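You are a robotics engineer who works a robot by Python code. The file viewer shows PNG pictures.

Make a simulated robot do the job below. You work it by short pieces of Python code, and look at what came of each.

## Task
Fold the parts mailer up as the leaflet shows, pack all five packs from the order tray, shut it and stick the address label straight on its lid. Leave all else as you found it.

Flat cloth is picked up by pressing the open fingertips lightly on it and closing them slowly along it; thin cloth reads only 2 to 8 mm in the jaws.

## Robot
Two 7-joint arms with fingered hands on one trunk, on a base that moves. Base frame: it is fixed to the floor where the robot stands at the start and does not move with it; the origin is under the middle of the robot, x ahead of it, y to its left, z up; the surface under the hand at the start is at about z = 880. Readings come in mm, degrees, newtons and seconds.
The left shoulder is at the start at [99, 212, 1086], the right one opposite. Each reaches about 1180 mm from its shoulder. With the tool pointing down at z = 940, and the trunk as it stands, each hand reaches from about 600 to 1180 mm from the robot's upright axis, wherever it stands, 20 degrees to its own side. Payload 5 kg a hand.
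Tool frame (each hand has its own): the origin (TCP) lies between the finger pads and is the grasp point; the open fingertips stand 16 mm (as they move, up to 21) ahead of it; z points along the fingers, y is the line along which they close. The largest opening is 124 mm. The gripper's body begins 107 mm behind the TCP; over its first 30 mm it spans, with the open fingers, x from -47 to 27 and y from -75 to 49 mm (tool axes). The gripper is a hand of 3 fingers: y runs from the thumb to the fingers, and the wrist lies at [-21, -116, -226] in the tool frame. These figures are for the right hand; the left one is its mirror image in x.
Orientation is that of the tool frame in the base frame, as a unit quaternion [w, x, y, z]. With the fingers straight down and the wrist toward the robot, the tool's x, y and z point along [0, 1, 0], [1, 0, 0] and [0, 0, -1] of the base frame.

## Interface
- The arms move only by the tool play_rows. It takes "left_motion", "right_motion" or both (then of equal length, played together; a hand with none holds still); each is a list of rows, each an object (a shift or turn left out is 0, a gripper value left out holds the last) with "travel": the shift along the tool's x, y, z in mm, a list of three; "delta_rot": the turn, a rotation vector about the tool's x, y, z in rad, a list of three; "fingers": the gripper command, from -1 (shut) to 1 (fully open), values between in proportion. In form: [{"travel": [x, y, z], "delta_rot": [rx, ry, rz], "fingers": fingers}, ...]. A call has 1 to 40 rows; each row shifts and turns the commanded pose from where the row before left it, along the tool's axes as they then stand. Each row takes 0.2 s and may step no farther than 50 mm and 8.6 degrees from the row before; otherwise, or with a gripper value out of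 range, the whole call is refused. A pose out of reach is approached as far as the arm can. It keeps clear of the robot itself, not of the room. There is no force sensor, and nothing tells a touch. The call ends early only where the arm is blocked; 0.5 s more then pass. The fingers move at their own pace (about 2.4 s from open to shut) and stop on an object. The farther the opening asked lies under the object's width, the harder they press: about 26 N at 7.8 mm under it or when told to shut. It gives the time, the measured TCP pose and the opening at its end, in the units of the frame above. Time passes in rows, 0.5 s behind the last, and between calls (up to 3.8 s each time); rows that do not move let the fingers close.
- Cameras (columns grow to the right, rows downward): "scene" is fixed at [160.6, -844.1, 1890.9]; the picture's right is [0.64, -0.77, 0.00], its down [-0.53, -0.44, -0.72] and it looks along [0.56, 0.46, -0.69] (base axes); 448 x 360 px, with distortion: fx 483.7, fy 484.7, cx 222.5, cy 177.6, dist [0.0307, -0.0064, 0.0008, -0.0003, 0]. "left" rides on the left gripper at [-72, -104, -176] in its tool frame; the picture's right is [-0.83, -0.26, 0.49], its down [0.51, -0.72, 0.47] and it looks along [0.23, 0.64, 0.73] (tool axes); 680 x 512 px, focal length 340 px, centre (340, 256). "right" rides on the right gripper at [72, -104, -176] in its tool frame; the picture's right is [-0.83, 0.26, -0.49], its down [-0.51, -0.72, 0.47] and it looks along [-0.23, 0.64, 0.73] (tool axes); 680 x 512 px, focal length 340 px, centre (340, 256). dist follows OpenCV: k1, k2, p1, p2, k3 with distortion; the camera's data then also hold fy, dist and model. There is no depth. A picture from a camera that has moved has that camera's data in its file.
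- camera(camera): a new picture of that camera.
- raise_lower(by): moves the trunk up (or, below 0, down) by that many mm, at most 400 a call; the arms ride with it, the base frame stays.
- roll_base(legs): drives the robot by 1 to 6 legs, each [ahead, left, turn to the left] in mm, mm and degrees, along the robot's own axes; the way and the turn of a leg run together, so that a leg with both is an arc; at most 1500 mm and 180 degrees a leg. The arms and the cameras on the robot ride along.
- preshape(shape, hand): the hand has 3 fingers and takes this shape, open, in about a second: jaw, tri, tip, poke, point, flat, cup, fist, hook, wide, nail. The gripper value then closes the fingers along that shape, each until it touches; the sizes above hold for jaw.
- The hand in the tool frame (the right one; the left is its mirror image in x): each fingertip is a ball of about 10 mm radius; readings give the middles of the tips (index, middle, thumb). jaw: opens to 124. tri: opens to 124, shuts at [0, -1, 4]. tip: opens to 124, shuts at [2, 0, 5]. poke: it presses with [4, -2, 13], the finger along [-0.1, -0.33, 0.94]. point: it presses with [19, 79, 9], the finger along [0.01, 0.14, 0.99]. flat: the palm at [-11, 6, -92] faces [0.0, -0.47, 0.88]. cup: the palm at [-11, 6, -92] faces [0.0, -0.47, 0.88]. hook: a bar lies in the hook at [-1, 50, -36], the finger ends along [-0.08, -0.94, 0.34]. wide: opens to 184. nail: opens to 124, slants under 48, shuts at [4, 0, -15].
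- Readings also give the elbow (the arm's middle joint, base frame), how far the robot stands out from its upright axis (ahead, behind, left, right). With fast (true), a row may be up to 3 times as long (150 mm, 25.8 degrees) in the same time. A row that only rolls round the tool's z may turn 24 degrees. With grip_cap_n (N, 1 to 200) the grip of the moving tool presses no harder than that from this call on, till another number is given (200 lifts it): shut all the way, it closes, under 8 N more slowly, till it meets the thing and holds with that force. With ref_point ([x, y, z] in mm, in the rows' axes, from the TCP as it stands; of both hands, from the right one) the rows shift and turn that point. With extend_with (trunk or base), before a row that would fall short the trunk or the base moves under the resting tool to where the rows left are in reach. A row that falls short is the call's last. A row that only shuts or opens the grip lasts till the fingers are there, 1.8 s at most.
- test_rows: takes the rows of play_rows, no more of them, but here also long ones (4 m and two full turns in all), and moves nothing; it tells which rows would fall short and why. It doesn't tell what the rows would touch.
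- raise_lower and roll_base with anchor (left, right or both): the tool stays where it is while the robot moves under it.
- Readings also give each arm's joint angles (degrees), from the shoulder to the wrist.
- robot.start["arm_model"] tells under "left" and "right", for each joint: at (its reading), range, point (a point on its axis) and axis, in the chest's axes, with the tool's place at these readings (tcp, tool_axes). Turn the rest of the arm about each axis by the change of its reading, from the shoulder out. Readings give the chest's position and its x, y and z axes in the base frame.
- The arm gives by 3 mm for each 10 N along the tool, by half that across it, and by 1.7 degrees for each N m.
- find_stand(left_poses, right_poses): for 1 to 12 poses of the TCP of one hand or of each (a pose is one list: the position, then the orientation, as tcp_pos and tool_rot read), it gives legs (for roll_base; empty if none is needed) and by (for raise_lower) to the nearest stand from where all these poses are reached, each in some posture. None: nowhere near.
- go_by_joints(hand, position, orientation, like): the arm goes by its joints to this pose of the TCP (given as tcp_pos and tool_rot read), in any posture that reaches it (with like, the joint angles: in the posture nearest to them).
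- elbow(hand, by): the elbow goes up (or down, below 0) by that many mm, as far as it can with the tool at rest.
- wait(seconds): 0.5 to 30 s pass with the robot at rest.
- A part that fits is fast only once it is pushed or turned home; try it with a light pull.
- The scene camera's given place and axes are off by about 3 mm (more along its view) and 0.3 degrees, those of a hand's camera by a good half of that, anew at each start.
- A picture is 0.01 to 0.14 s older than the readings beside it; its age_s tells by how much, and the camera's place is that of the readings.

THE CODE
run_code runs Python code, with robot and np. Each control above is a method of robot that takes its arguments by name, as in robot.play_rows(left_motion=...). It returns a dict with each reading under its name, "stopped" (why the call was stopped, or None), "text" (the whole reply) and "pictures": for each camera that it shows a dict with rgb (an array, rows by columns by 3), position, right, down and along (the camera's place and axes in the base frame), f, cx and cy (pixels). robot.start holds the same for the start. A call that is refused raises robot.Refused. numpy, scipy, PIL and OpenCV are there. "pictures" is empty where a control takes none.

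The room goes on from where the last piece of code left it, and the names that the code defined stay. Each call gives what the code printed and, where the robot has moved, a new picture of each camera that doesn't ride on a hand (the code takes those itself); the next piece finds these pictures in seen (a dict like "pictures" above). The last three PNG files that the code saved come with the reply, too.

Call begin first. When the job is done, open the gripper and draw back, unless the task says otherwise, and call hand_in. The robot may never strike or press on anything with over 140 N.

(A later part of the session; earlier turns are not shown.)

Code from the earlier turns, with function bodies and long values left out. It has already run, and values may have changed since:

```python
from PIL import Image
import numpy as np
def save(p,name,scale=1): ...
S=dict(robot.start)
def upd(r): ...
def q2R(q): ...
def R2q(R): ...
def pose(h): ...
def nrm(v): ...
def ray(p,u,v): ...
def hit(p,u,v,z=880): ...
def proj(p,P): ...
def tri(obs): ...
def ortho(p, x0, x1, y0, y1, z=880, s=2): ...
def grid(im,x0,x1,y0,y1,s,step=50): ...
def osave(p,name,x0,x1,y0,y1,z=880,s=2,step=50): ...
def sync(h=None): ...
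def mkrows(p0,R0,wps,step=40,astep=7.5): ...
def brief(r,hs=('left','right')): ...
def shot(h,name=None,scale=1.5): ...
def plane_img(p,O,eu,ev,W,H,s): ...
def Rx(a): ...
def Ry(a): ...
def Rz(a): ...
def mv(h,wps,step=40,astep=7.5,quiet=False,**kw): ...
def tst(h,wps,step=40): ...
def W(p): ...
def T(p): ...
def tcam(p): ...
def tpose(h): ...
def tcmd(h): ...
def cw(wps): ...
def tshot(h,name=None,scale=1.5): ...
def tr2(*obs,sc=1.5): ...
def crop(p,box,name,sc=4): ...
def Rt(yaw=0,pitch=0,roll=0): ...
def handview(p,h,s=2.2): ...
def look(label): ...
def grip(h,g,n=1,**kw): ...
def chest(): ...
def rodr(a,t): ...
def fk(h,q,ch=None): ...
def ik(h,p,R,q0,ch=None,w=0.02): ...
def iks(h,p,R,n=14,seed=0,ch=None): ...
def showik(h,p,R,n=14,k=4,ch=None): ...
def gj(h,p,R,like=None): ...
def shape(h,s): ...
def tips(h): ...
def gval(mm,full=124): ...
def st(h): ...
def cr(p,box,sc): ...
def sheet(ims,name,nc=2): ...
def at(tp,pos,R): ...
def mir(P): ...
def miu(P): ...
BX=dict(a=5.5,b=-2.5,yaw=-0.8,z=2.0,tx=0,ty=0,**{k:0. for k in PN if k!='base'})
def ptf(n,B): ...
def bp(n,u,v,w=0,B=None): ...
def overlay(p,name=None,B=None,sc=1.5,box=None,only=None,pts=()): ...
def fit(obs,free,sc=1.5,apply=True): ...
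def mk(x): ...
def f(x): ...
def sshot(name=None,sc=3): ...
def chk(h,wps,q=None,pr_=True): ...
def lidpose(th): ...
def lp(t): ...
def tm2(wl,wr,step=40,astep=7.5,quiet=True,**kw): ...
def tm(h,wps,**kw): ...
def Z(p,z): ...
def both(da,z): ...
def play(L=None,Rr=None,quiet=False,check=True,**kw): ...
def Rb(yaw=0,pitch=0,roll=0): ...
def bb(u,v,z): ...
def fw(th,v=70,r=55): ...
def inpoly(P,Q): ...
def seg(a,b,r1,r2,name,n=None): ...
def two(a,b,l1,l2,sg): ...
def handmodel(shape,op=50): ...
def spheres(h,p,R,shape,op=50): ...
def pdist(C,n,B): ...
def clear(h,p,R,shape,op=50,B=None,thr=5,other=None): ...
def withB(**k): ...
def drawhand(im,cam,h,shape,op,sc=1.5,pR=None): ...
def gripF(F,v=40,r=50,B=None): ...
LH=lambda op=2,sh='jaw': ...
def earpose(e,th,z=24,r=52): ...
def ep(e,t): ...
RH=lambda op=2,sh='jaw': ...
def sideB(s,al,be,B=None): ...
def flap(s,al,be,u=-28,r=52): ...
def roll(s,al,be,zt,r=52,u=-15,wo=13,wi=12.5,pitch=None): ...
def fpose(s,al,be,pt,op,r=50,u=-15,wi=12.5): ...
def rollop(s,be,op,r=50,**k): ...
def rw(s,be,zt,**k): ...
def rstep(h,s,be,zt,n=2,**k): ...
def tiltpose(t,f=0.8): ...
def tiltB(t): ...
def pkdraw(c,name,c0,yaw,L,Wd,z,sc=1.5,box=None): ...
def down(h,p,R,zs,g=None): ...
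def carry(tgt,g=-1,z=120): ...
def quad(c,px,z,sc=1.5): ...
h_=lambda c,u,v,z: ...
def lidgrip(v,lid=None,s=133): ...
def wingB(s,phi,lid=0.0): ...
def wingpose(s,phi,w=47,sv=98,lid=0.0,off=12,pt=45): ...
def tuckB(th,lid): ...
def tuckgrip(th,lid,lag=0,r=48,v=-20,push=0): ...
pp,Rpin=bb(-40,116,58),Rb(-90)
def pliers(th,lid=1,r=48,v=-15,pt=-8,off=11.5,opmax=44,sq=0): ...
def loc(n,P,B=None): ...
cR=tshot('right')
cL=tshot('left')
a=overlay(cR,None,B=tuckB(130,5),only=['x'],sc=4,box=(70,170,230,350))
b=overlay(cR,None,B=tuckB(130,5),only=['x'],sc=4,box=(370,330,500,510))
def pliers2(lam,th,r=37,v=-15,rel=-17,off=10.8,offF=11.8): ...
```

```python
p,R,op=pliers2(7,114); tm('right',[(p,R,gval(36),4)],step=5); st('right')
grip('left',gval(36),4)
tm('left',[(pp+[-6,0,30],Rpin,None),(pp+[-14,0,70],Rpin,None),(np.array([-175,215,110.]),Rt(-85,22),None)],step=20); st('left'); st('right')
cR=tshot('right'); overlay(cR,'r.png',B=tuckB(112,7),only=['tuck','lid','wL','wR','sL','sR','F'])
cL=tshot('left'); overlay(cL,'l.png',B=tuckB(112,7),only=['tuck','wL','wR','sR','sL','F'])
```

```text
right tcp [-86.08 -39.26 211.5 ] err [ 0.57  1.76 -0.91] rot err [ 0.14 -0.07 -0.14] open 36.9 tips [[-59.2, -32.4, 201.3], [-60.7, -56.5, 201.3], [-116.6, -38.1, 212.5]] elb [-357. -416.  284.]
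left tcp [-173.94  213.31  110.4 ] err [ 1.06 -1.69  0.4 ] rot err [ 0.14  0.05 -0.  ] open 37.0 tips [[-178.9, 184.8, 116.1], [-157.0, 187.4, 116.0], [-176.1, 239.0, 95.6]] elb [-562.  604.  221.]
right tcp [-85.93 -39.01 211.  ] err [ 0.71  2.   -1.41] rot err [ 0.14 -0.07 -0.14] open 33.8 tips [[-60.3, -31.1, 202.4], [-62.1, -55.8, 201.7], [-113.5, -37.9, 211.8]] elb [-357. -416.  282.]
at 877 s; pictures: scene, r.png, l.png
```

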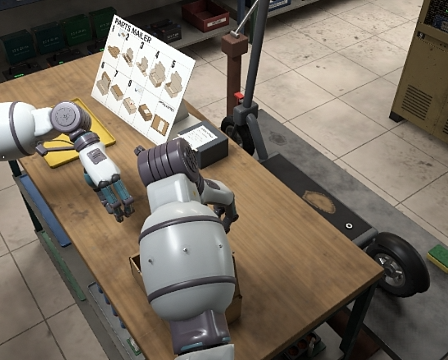

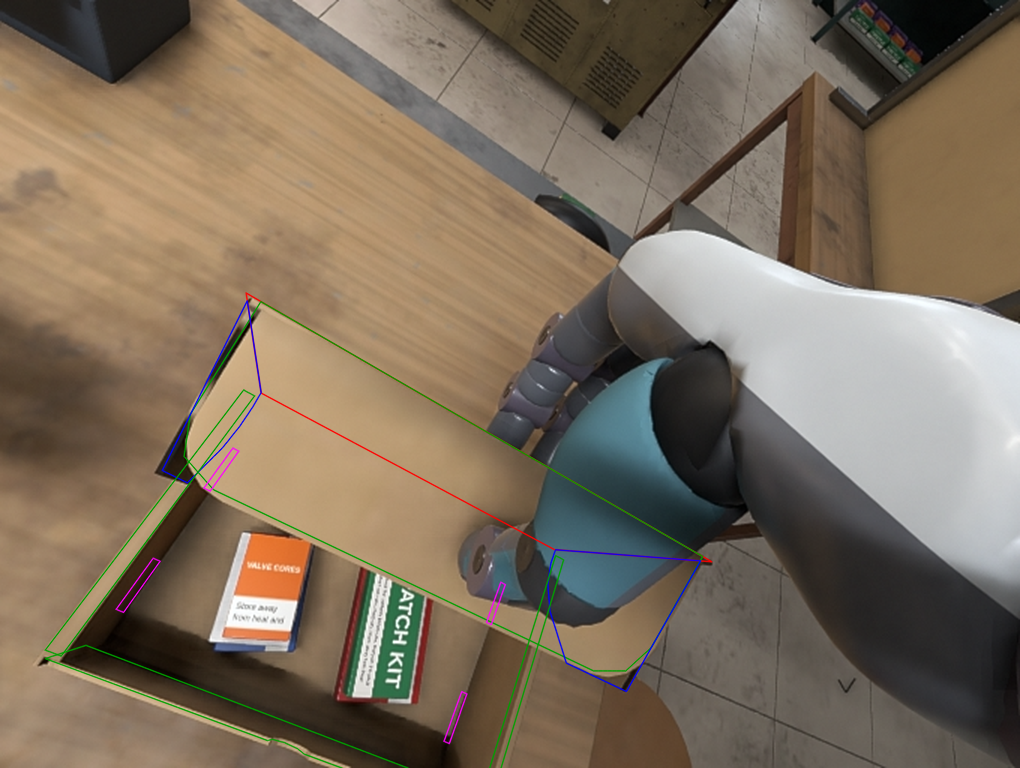

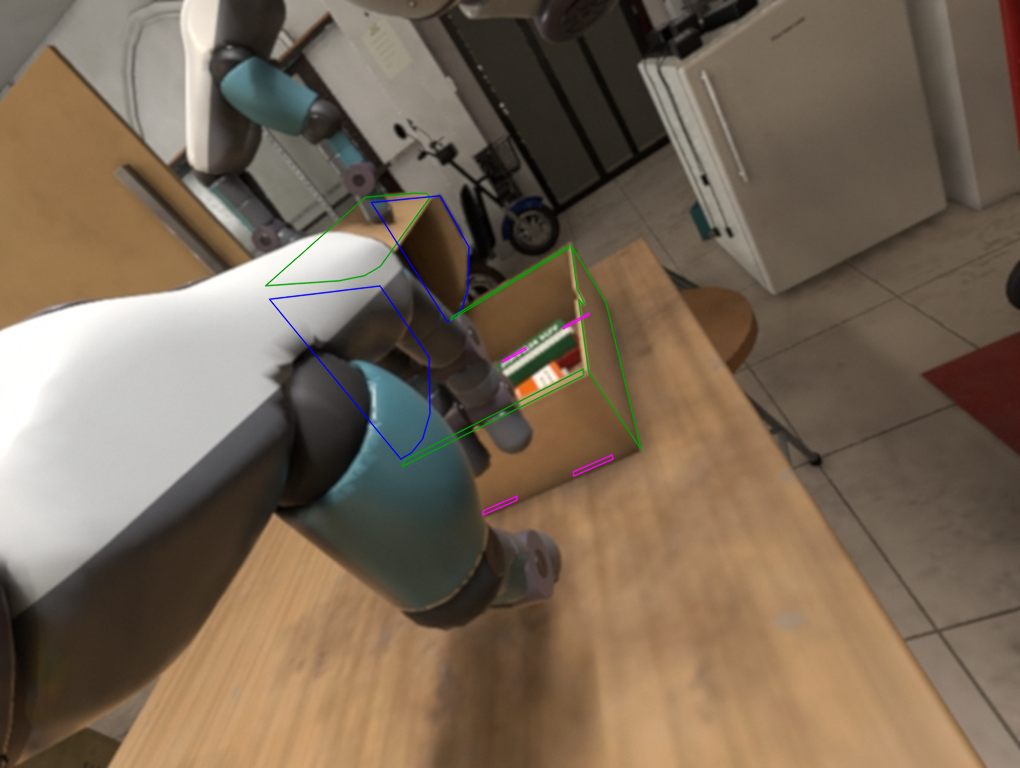

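```python
tm('left',[(np.array([-90,235,110.]),Rt(-80,25),None)],step=25)
tm('right',[(*pliers2(l,113)[:2],None) for l in (12,18,24,30,36)],step=8,astep=4); st('right')
cR=tshot('right'); overlay(cR,'r.png',B=tuckB(112,36),only=['tuck','wL','wR','F'])
cL=tshot('left'); overlay(cL,'l.png',B=tuckB(112,36),only=['tuck','wL','sL','F'])
cS=sshot(); overlay(cS,'s.png',B=tuckB(112,36),sc=6,box=(120,180,270,355),only=['wR'])
```

```text
right tcp [-149.86  -38.51  182.6 ] err [ 0.2  -0.61  0.62] rot err [0.33 0.29 0.18] open 32.4 tips [[-123.6, -30.6, 186.6], [-124.5, -55.3, 186.2], [-174.4, -37.6, 170.1]] elb [-398. -473.  244.]
at 880 s; pictures: scene, r.png, l.png, s.png
```

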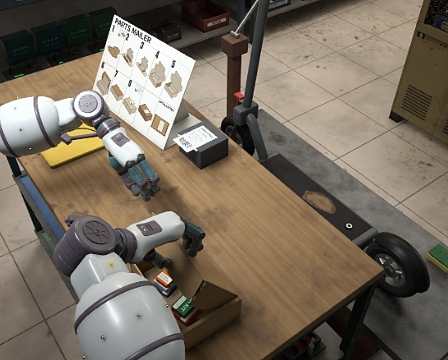

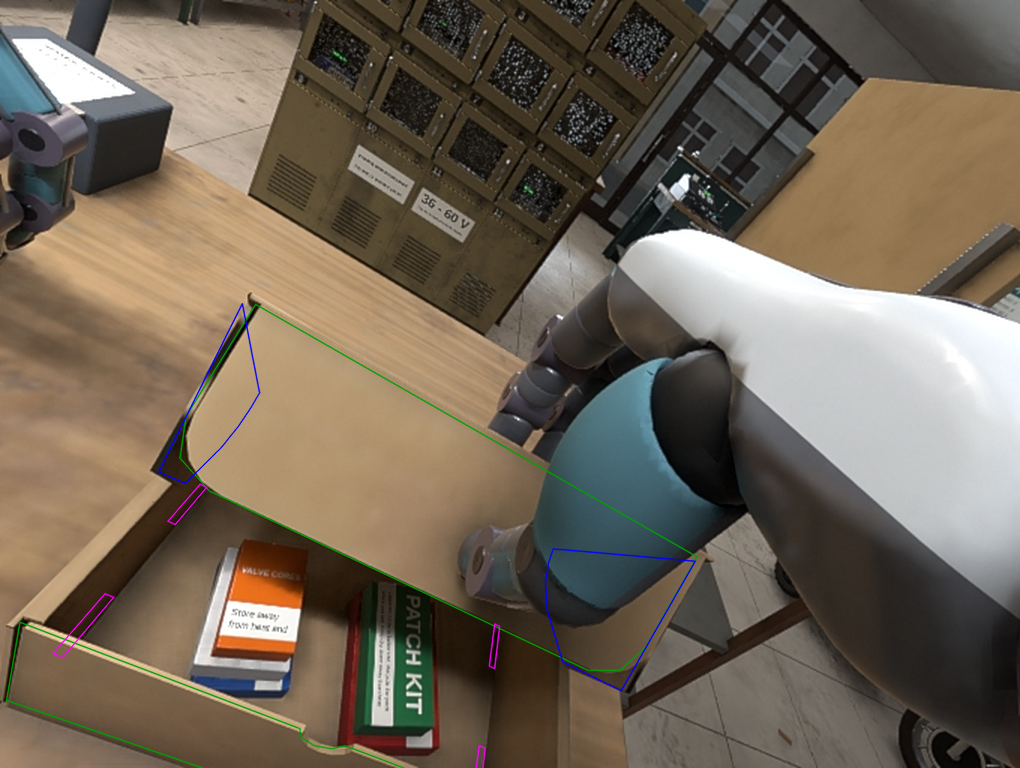

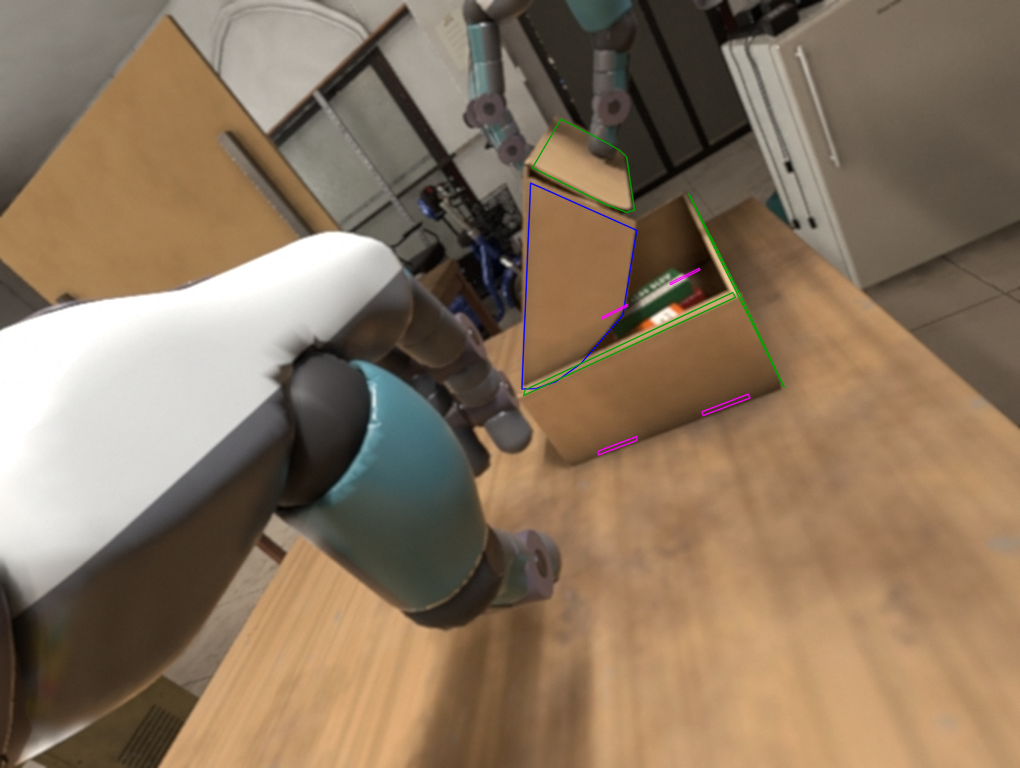

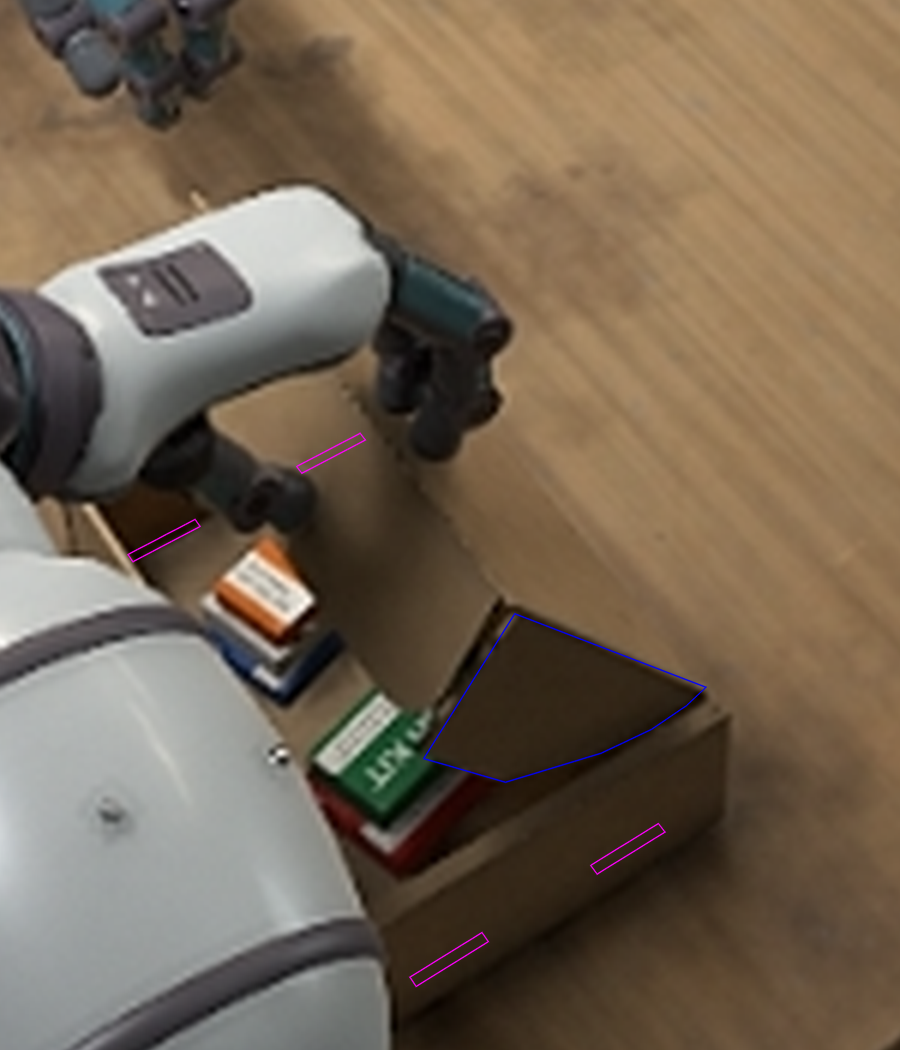

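```python
tm('right',[(*pliers2(l,113)[:2],None) for l in (42,48,54,60)],step=8,astep=4); st('right'); print(np.round(S['right_joint angles']))
cR=tshot('right'); overlay(cR,'r.png',B=tuckB(112,60),only=['tuck','F'])
cL=tshot('left'); overlay(cL,'l.png',B=tuckB(112,60),only=['tuck','wL','F'],sc=3,box=(300,40,580,330))
cS=sshot(); overlay(cS,'s.png',B=tuckB(112,60),sc=6,box=(120,180,270,355),only=['wR'])
```

```text
right tcp [-186.24  -36.32  136.4 ] err [-0.65 -0.16  1.  ] rot err [0.03 0.54 0.15] open 32.3 tips [[-163.0, -28.4, 151.2], [-164.6, -52.9, 150.3], [-204.4, -35.5, 114.1]] elb [-422. -487.  195.]
[ 94.  37. -86. 134. -11. -98.  86.]
at 883 s; pictures: scene, r.png, l.png, s.png
```

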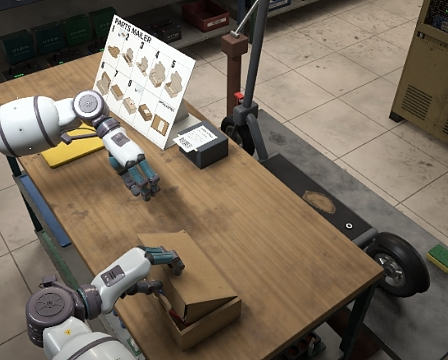

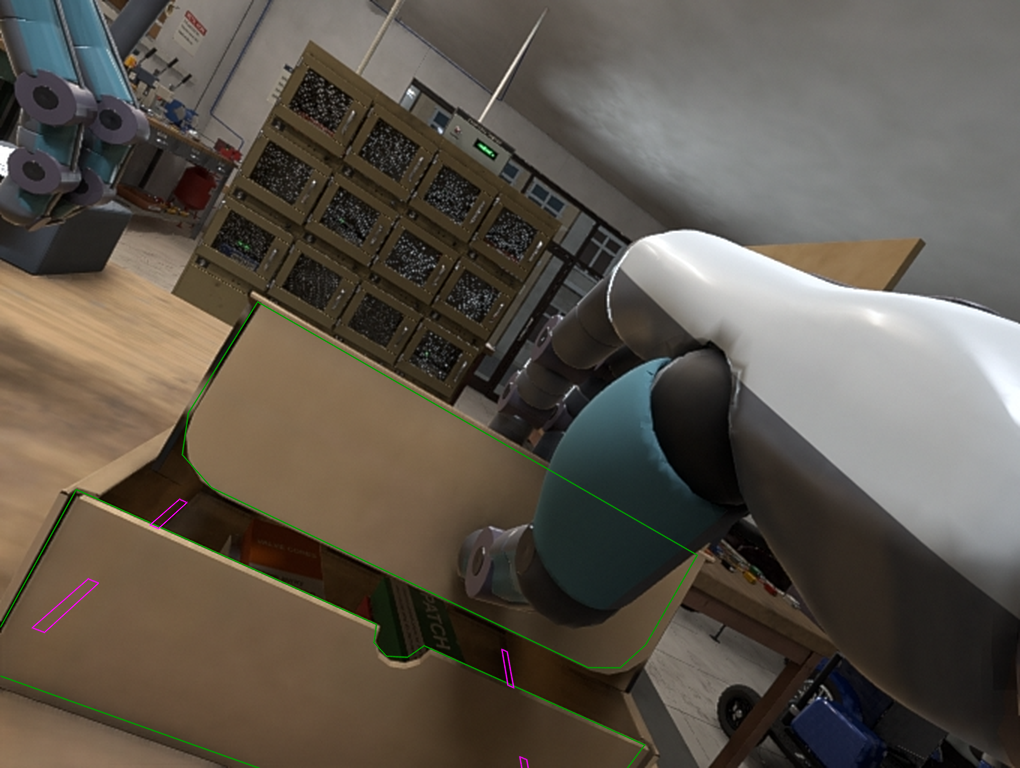

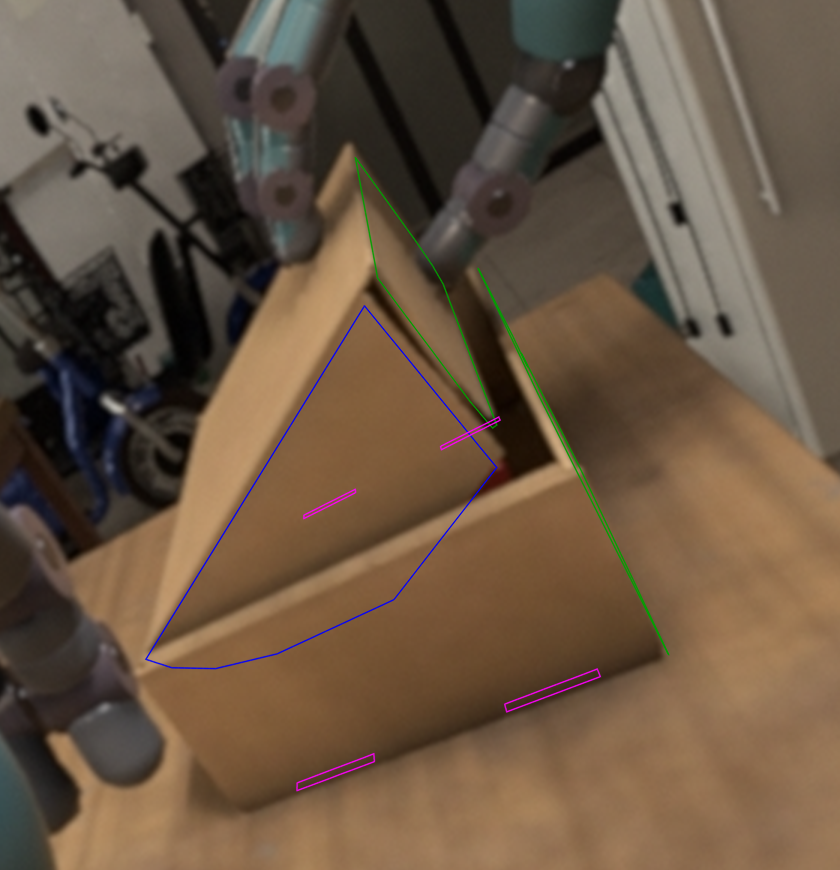

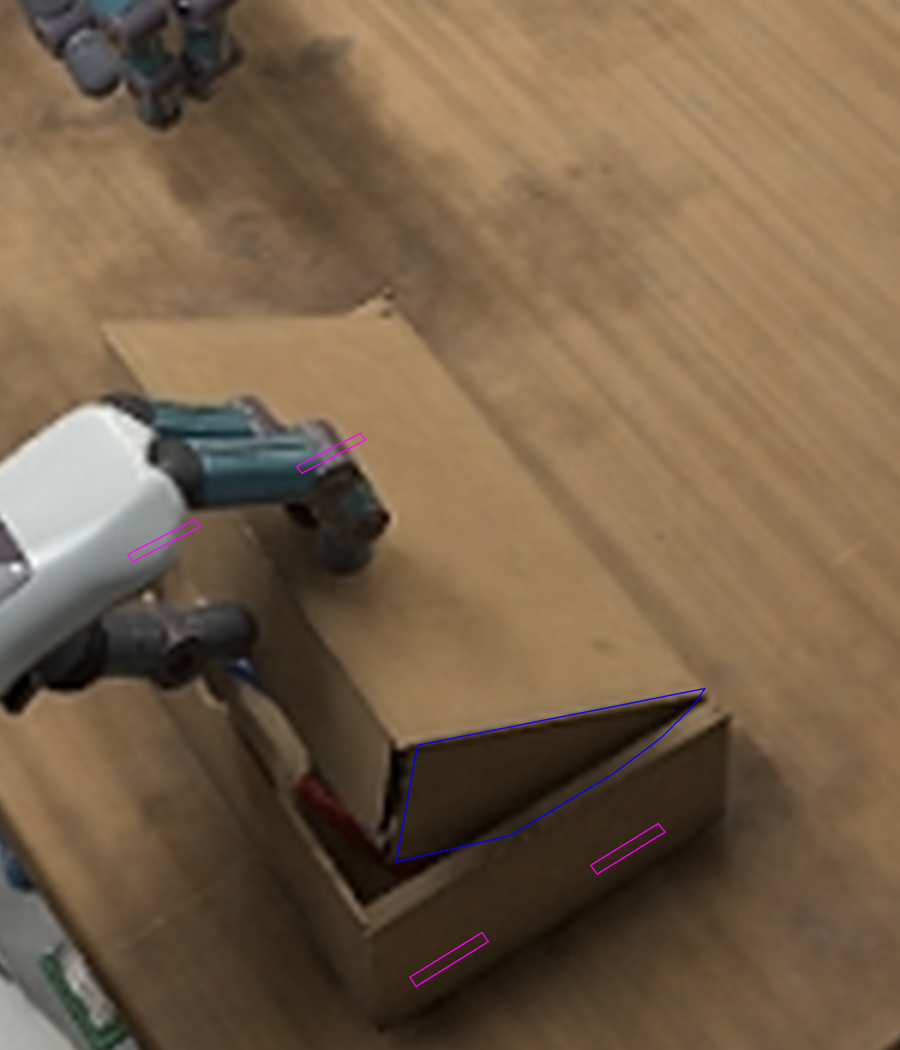

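```python
tm('right',[(*pliers2(l,112)[:2],None) for l in (64,67,69.5)],step=6,astep=4); st('right')
F0=np.mean(tips('right')[:2],0); print(loc('lid',F0,tuckB(112,69.5)))
pc,Rc=tcmd('right'); Fc=pc+Rc@np.array([0,25.8,4.2])
def fhold(F,pitch,op): R=Rb(0,pitch); return at([0,(op+18.5)/2,4.2],F,R),R,gval(op+2)
tm('right',[(*fhold(Fc,pt,op),3) for pt,op in ((46,38),(39,43),(32,49),(25,55))],step=8); st('right')
cR=tshot('right'); overlay(cR,'r.png',B=tuckB(100,69.5),only=['tuck','F'])
cL=tshot('left'); overlay(cL,'l.png',B=tuckB(100,69.5),only=['tuck','wL','F'],sc=3,box=(300,40,580,330))
```

```text
right tcp [-194.33  -35.56  112.7 ] err [ 0.1   0.17 -1.06] rot err [-0.1   0.49  0.04] open 32.3 tips [[-173.9, -27.5, 131.0], [-175.3, -52.1, 130.1], [-208.5, -34.9, 87.7]] elb [-432. -489.  169.]
[278.87 -18.08 -10.44]
right tcp [-209.36  -35.    119.4 ] err [ 1.09 -0.06 -0.54] rot err [0.14 0.02 0.07] open 57.4 tips [[-171.2, -29.1, 131.5], [-171.3, -51.7, 131.8], [-243.2, -33.0, 99.2]] elb [-414. -485.  198.]
at 887 s; pictures: scene, r.png, l.png
```

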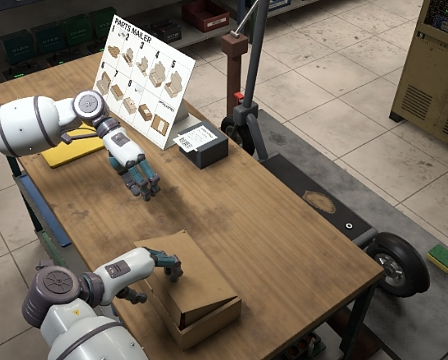

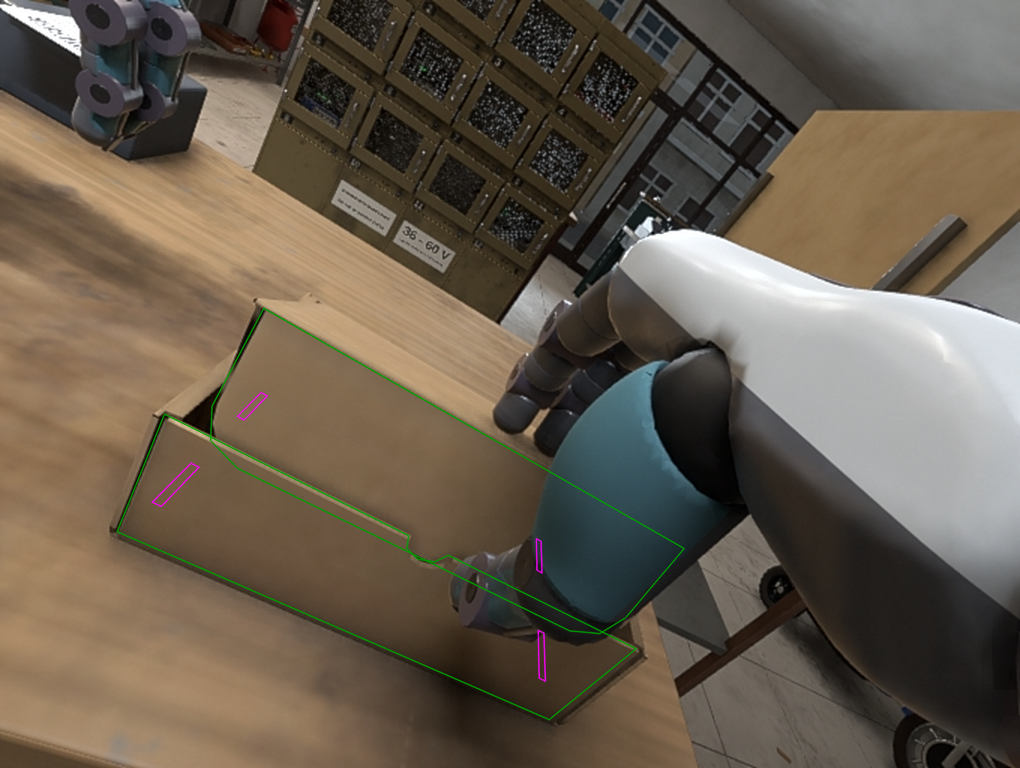

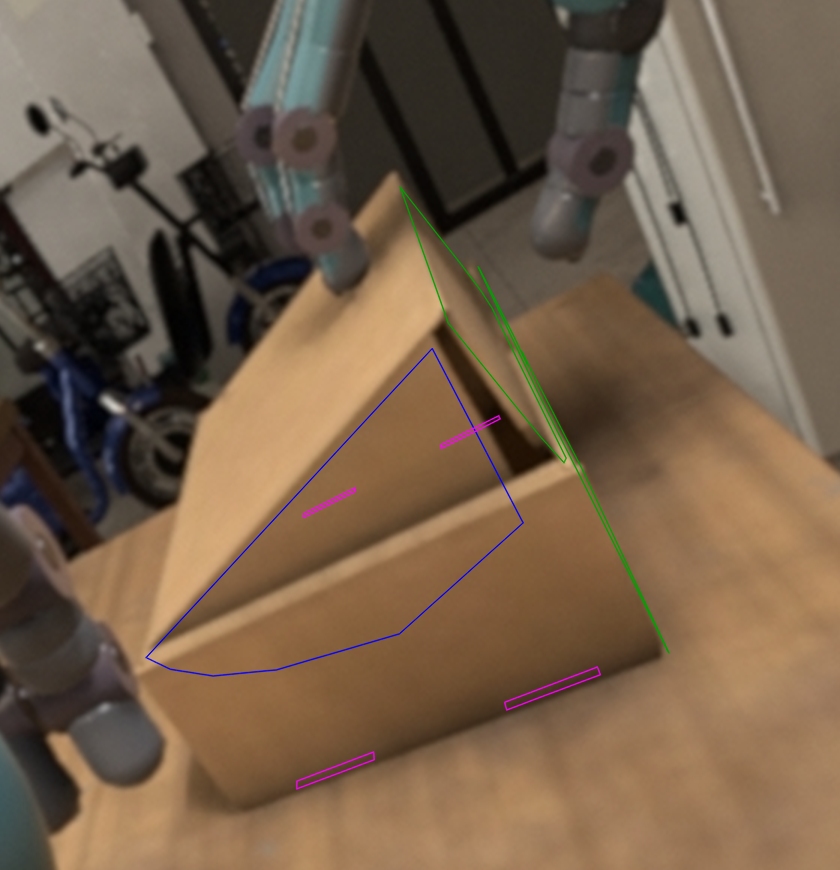

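```python
def lidF(lam,s=125,v=-15,off=11.3): return bp('lid',150.5+s,v,-off,tuckB(90,lam))
for lam,pt in ((74,25),(79,24),(84,22),(88,20),(90.4,20)):
    p,R,g=fhold(lidF(lam),pt,55); tm('right',[(p,R,None)],step=5); st('right')
cR=tshot('right'); overlay(cR,'r.png',B=tuckB(90,90),only=['lid','F'])
cL=tshot('left'); overlay(cL,'l.png',B=tuckB(90,90),only=['x'],sc=3,box=(300,40,580,330))
```

```text
right tcp [-210.86  -36.08  107.9 ] err [-0.85 -1.11 -1.54] rot err [ 0.19 -0.06  0.24] open 55.6 tips [[-173.4, -29.6, 119.2], [-175.1, -52.4, 119.4], [-244.6, -34.2, 87.7]] elb [-419. -484.  192.]
right tcp [-214.01  -36.2   100.2 ] err [-0.23 -1.43  0.49] rot err [0.17 0.03 0.03] open 57.1 tips [[-176.3, -29.9, 110.8], [-177.3, -53.2, 111.5], [-248.2, -34.2, 80.6]] elb [-424. -481.  187.]
right tcp [-216.17  -34.04   90.8 ] err [0.64 0.59 0.48] rot err [-0.02 -0.08  0.03] open 57.3 tips [[-178.2, -27.7, 100.1], [-178.3, -51.6, 101.7], [-250.9, -32.1, 72.4]] elb [-425. -483.  186.]
right tcp [-219.44  -35.84   84.  ] err [-0.85 -1.3   1.06] rot err [-0.12 -0.4   0.16] open 56.6 tips [[-181.2, -29.4, 92.2], [-182.4, -52.3, 92.6], [-254.7, -33.9, 66.6]] elb [-424. -484.  183.]
right tcp [-218.25  -35.66   77.1 ] err [ 0.92 -1.15 -0.61] rot err [0.14 0.12 0.29] open 55.8 tips [[-179.9, -29.2, 85.0], [-183.1, -52.0, 84.2], [-253.7, -33.8, 60.0]] elb [-421. -484.  178.]
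at 892 s; pictures: scene, r.png, l.png
```

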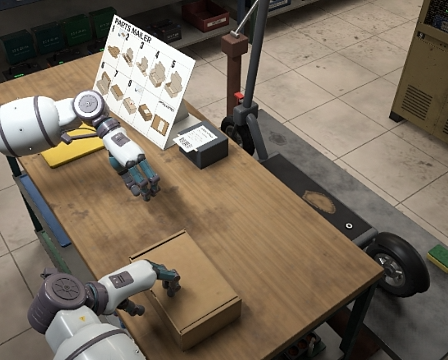

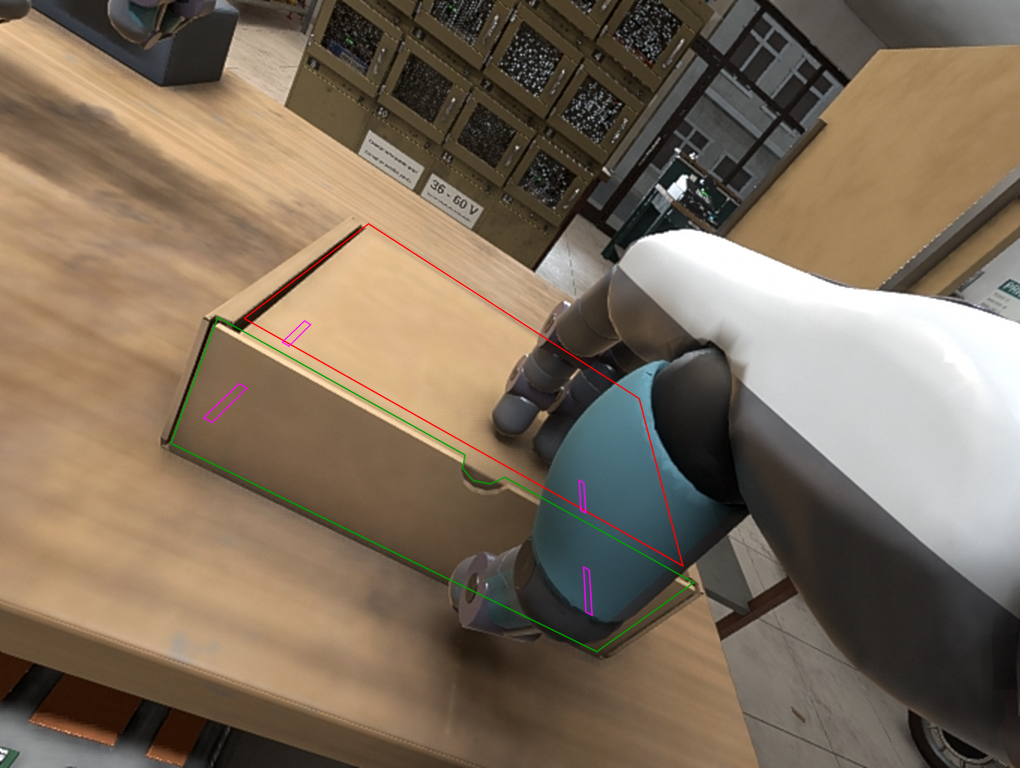

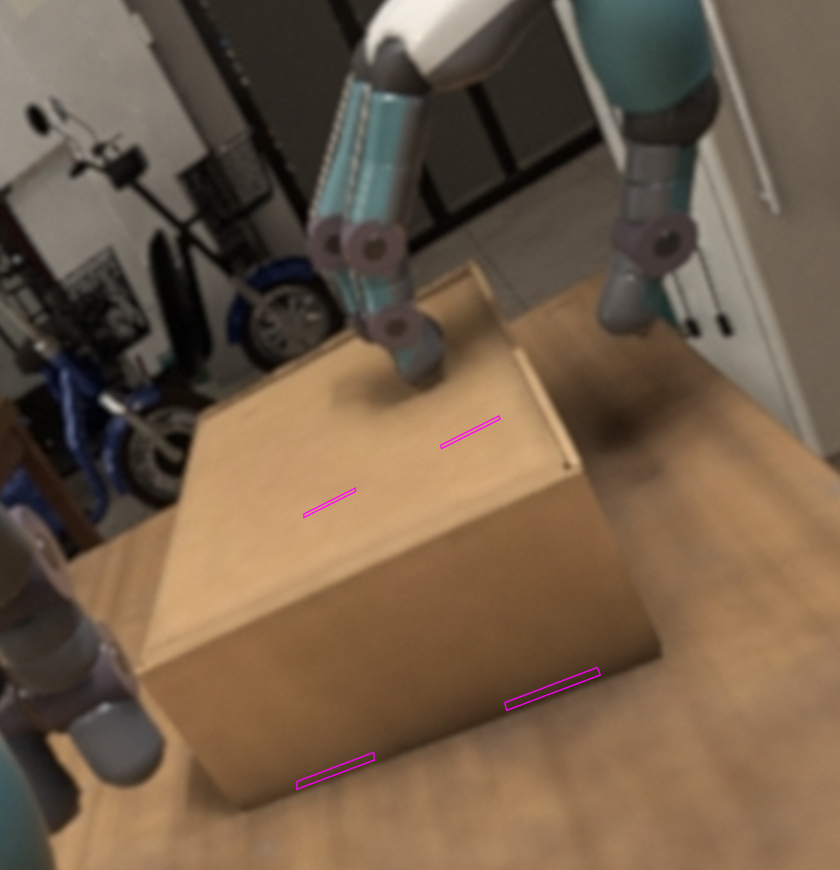

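```python
p,R=tcmd('right')
tm('right',[(p+[0,0,-2.5],R,None,3)],step=5); st('right')
tm('right',[(p+[0,0,4],R,None,3)],step=5); st('right')
tm('right',[(p+[0,0,25],R,None)],step=8); st('right')
cR=tshot('right'); overlay(cR,'r.png',B=tuckB(90,90),only=['x'])
cL=tshot('left'); overlay(cL,'l.png',B=tuckB(90,90),only=['x'],sc=3,box=(300,40,580,330))
```

```text
right tcp [-218.63  -33.6    73.8 ] err [ 0.54  0.91 -1.41] rot err [0.14 0.12 0.29] open 56.5 tips [[-180.3, -27.1, 81.7], [-181.9, -50.9, 82.0], [-254.1, -31.7, 56.7]] elb [-423. -484.  177.]
right tcp [-218.85  -35.29   81.3 ] err [ 0.32 -0.78 -0.41] rot err [ 0.17 -0.05  0.2 ] open 56.7 tips [[-180.6, -28.9, 89.3], [-180.9, -52.2, 89.5], [-254.3, -33.3, 64.1]] elb [-424. -485.  182.]
right tcp [-217.51  -34.46  103.6 ] err [1.66 0.05 0.89] rot err [ 0.17 -0.05  0.2 ] open 57.2 tips [[-179.2, -28.0, 111.6], [-180.2, -52.7, 112.1], [-252.9, -32.5, 86.4]] elb [-418. -483.  193.]
at 895 s; pictures: scene, r.png, l.png
```

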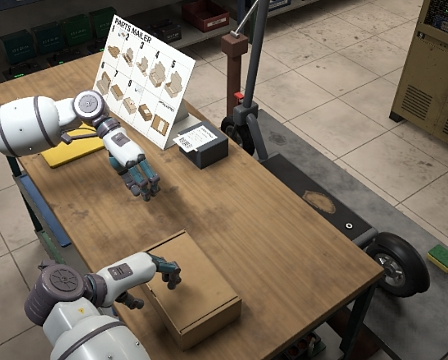

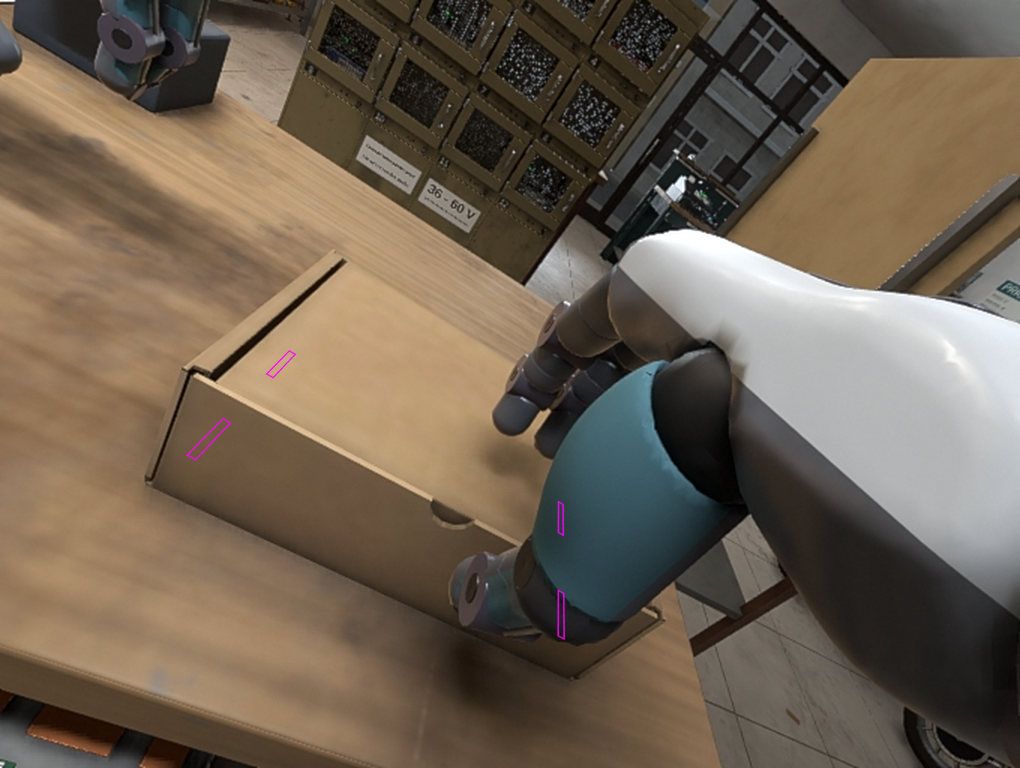

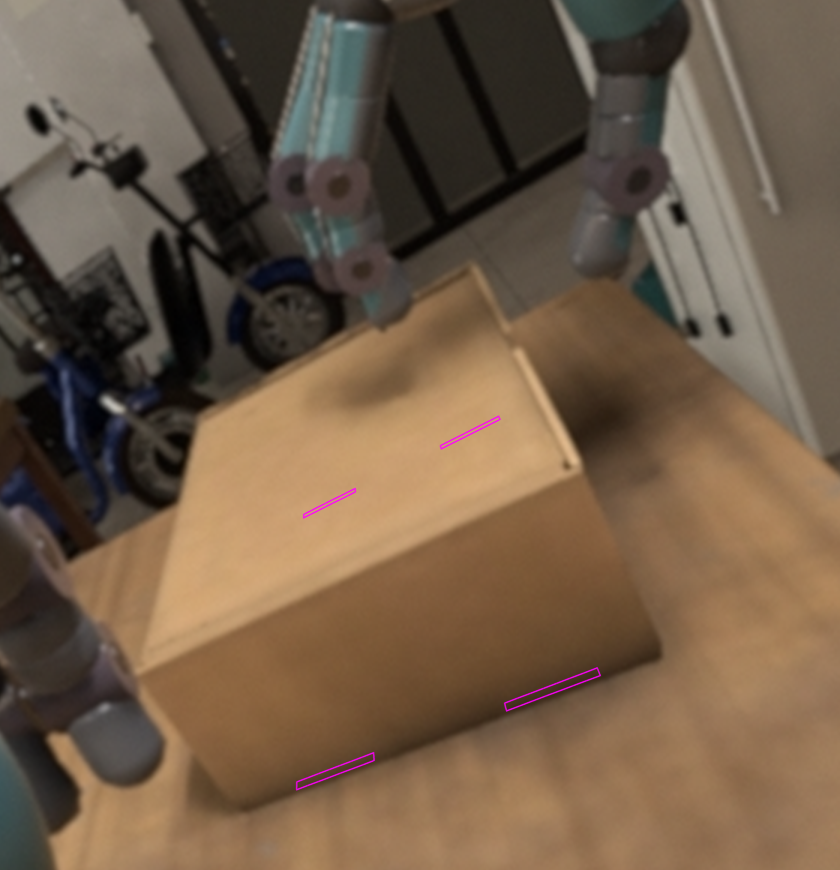

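```python
BX.update(lid=91.5,tuck=88,wL=90,wR=90)
tm('left',[(np.array([-60,400,140.]),Rt(-20,20),gval(50)),(np.array([40,400,150.]),Rt(-15,5),None)],step=30); st('left')
cD1=tshot('left','l.png')
p,R=tcmd('right')
tm('right',[(p+[0,0,60],R,None),(np.array([-60,60,170.]),Rt(25,15),None),(np.array([90,170,110.]),Rt(40,20),None)],step=30); st('right')
cD2=tshot('right','r.png')
```

```text
left tcp [ 39.61 398.4  147.7 ] err [-0.39 -1.6  -2.3 ] rot err [-0.32  0.07  0.1 ] open 49.2 tips [[71.6, 380.9, 146.0], [77.7, 404.0, 146.4], [5.2, 407.6, 140.8]] elb [-504.  578.  278.]
right tcp [ 90.38 172.31 109.3 ] err [ 0.38  2.31 -0.7 ] rot err [-0.07  0.42 -0.11] open 57.5 tips [[114.3, 203.0, 117.1], [130.2, 184.1, 117.5], [62.9, 149.8, 92.4]] elb [-327. -294.  242.]
at 902 s; pictures: scene, l.png, r.png
```

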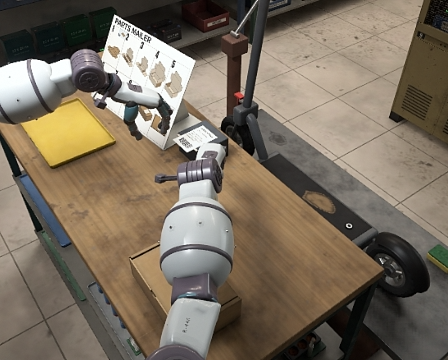

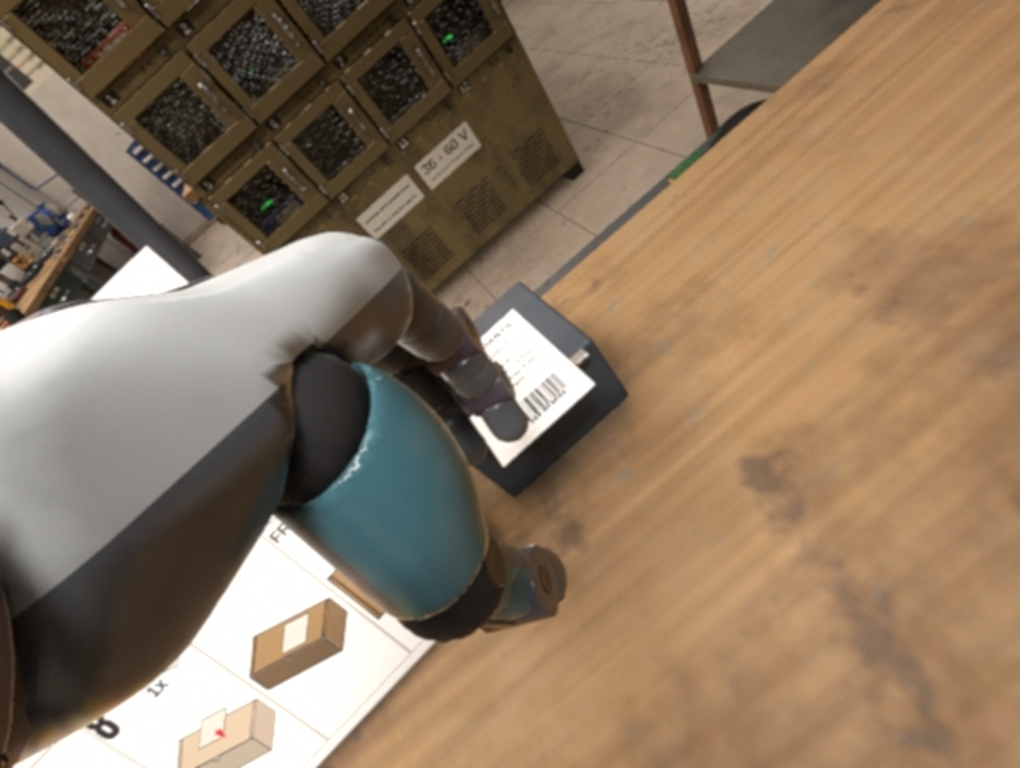

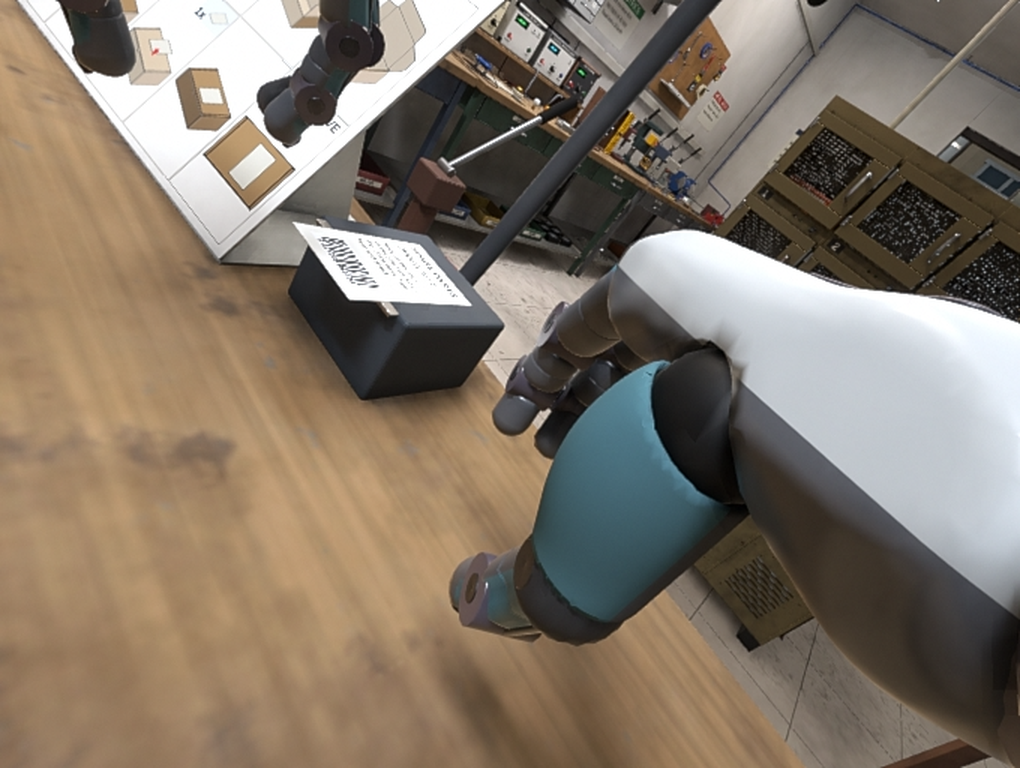

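```python
tm('left',[(np.array([0,430,170.]),Rt(-8,10),None)],step=30); cD3=tshot('left','l.png')
tm('right',[(np.array([190,230,130.]),Rt(55,5),None)],step=30); st('right'); cD4=tshot('right','r.png')
Image.fromarray(overlay(cD2,None,only=['x'],sc=5,box=(180,130,350,280))).save('r2.png')
```

```text
Traceback (most recent call last):
  File "code171", line 2, in <module>
    tm('right',[(np.array([190,230,130.]),Rt(55,5),None)],step=30); st('right'); cD4=tshot('right','r.png')
    ~~^^^^^^^^^^^^^^^^^^^^^^^^^^^^^^^^^^^^^^^^^^^^^^^^^^^^^^^^^^^^
  File "code43", line 18, in tm
    r=mv(h,cw(wps),**kw)
  File "code5", line 24, in mv
    r=play(rows if h=='left' else None,rows if h=='right' else None,quiet,**kw)
  File "code50", line 10, in play
    if 'would fall short' in t: raise RuntimeError(t[:500])
                                ^^^^^^^^^^^^^^^^^^^^^^^^^^^
RuntimeError: right hand would fall short: row 3, 4 (row 3: the arm is stretched; short by 8.0 mm and 1.0 degrees; no clear posture reaches the last pose from here; it does with the base 200.0 mm ahead and 0.0 to the left; with extend_with the robot looks for a place from which the rows are in reach)
right fingertips at the last pose, as now bent (base frame): [[1006.0, -159.0, 1007.0], [1023.0, -176.0, 1007.0], [954.0, -216.0, 1002.0]]
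at 904 s; pictures: scene, l.png
```

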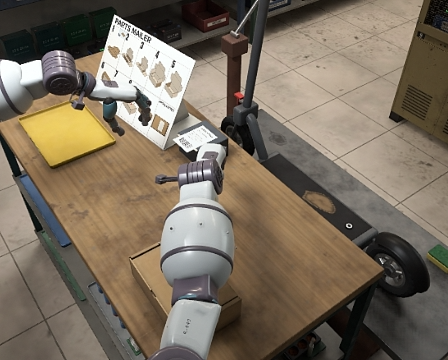

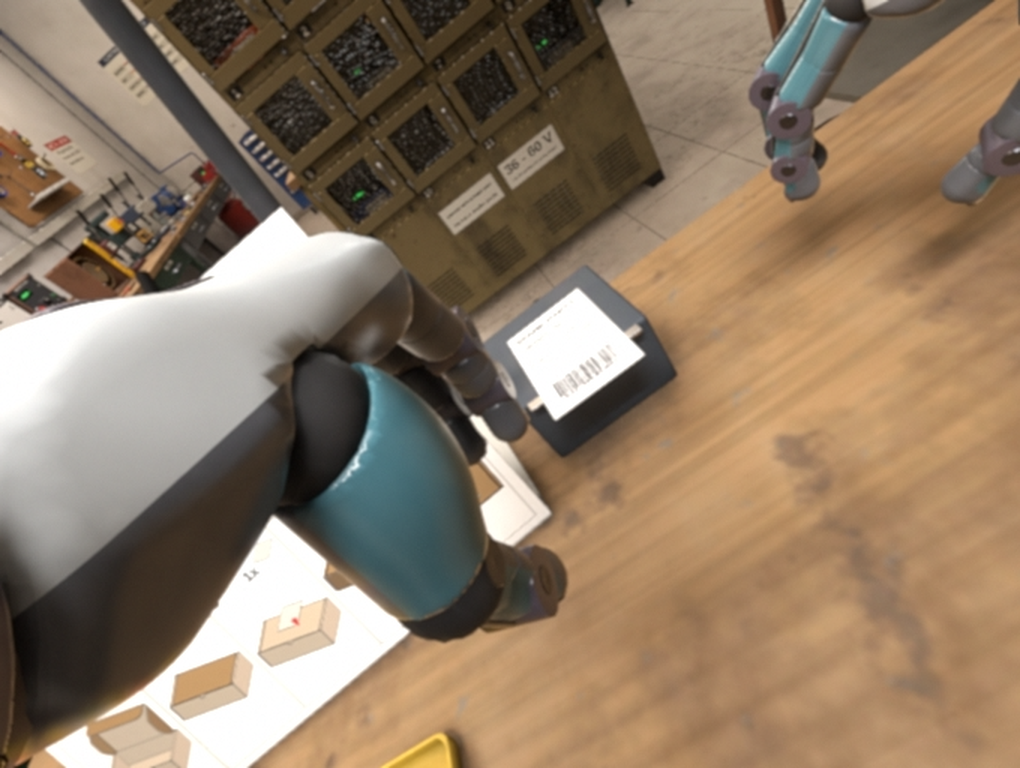

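```python
tm('right',[(np.array([150,215,120.]),Rt(48,12),None)],step=30); st('right'); cD4=tshot('right','r.png')
Image.fromarray(overlay(cD2,None,only=['x'],sc=6,box=(180,130,350,280))).save('r2.png')
Image.fromarray(overlay(cD3,None,only=['x'],sc=6,box=(310,165,470,315))).save('l.png')
```

```text
right tcp [150.64 217.8  119.8 ] err [ 0.64  2.8  -0.2 ] rot err [-0.02  0.18  0.07] open 57.5 tips [[170.4, 252.1, 122.3], [188.9, 235.7, 122.8], [125.3, 190.1, 107.8]] elb [-322. -142.  304.]
at 906 s; pictures: scene, r.png, r2.png, l.png
```

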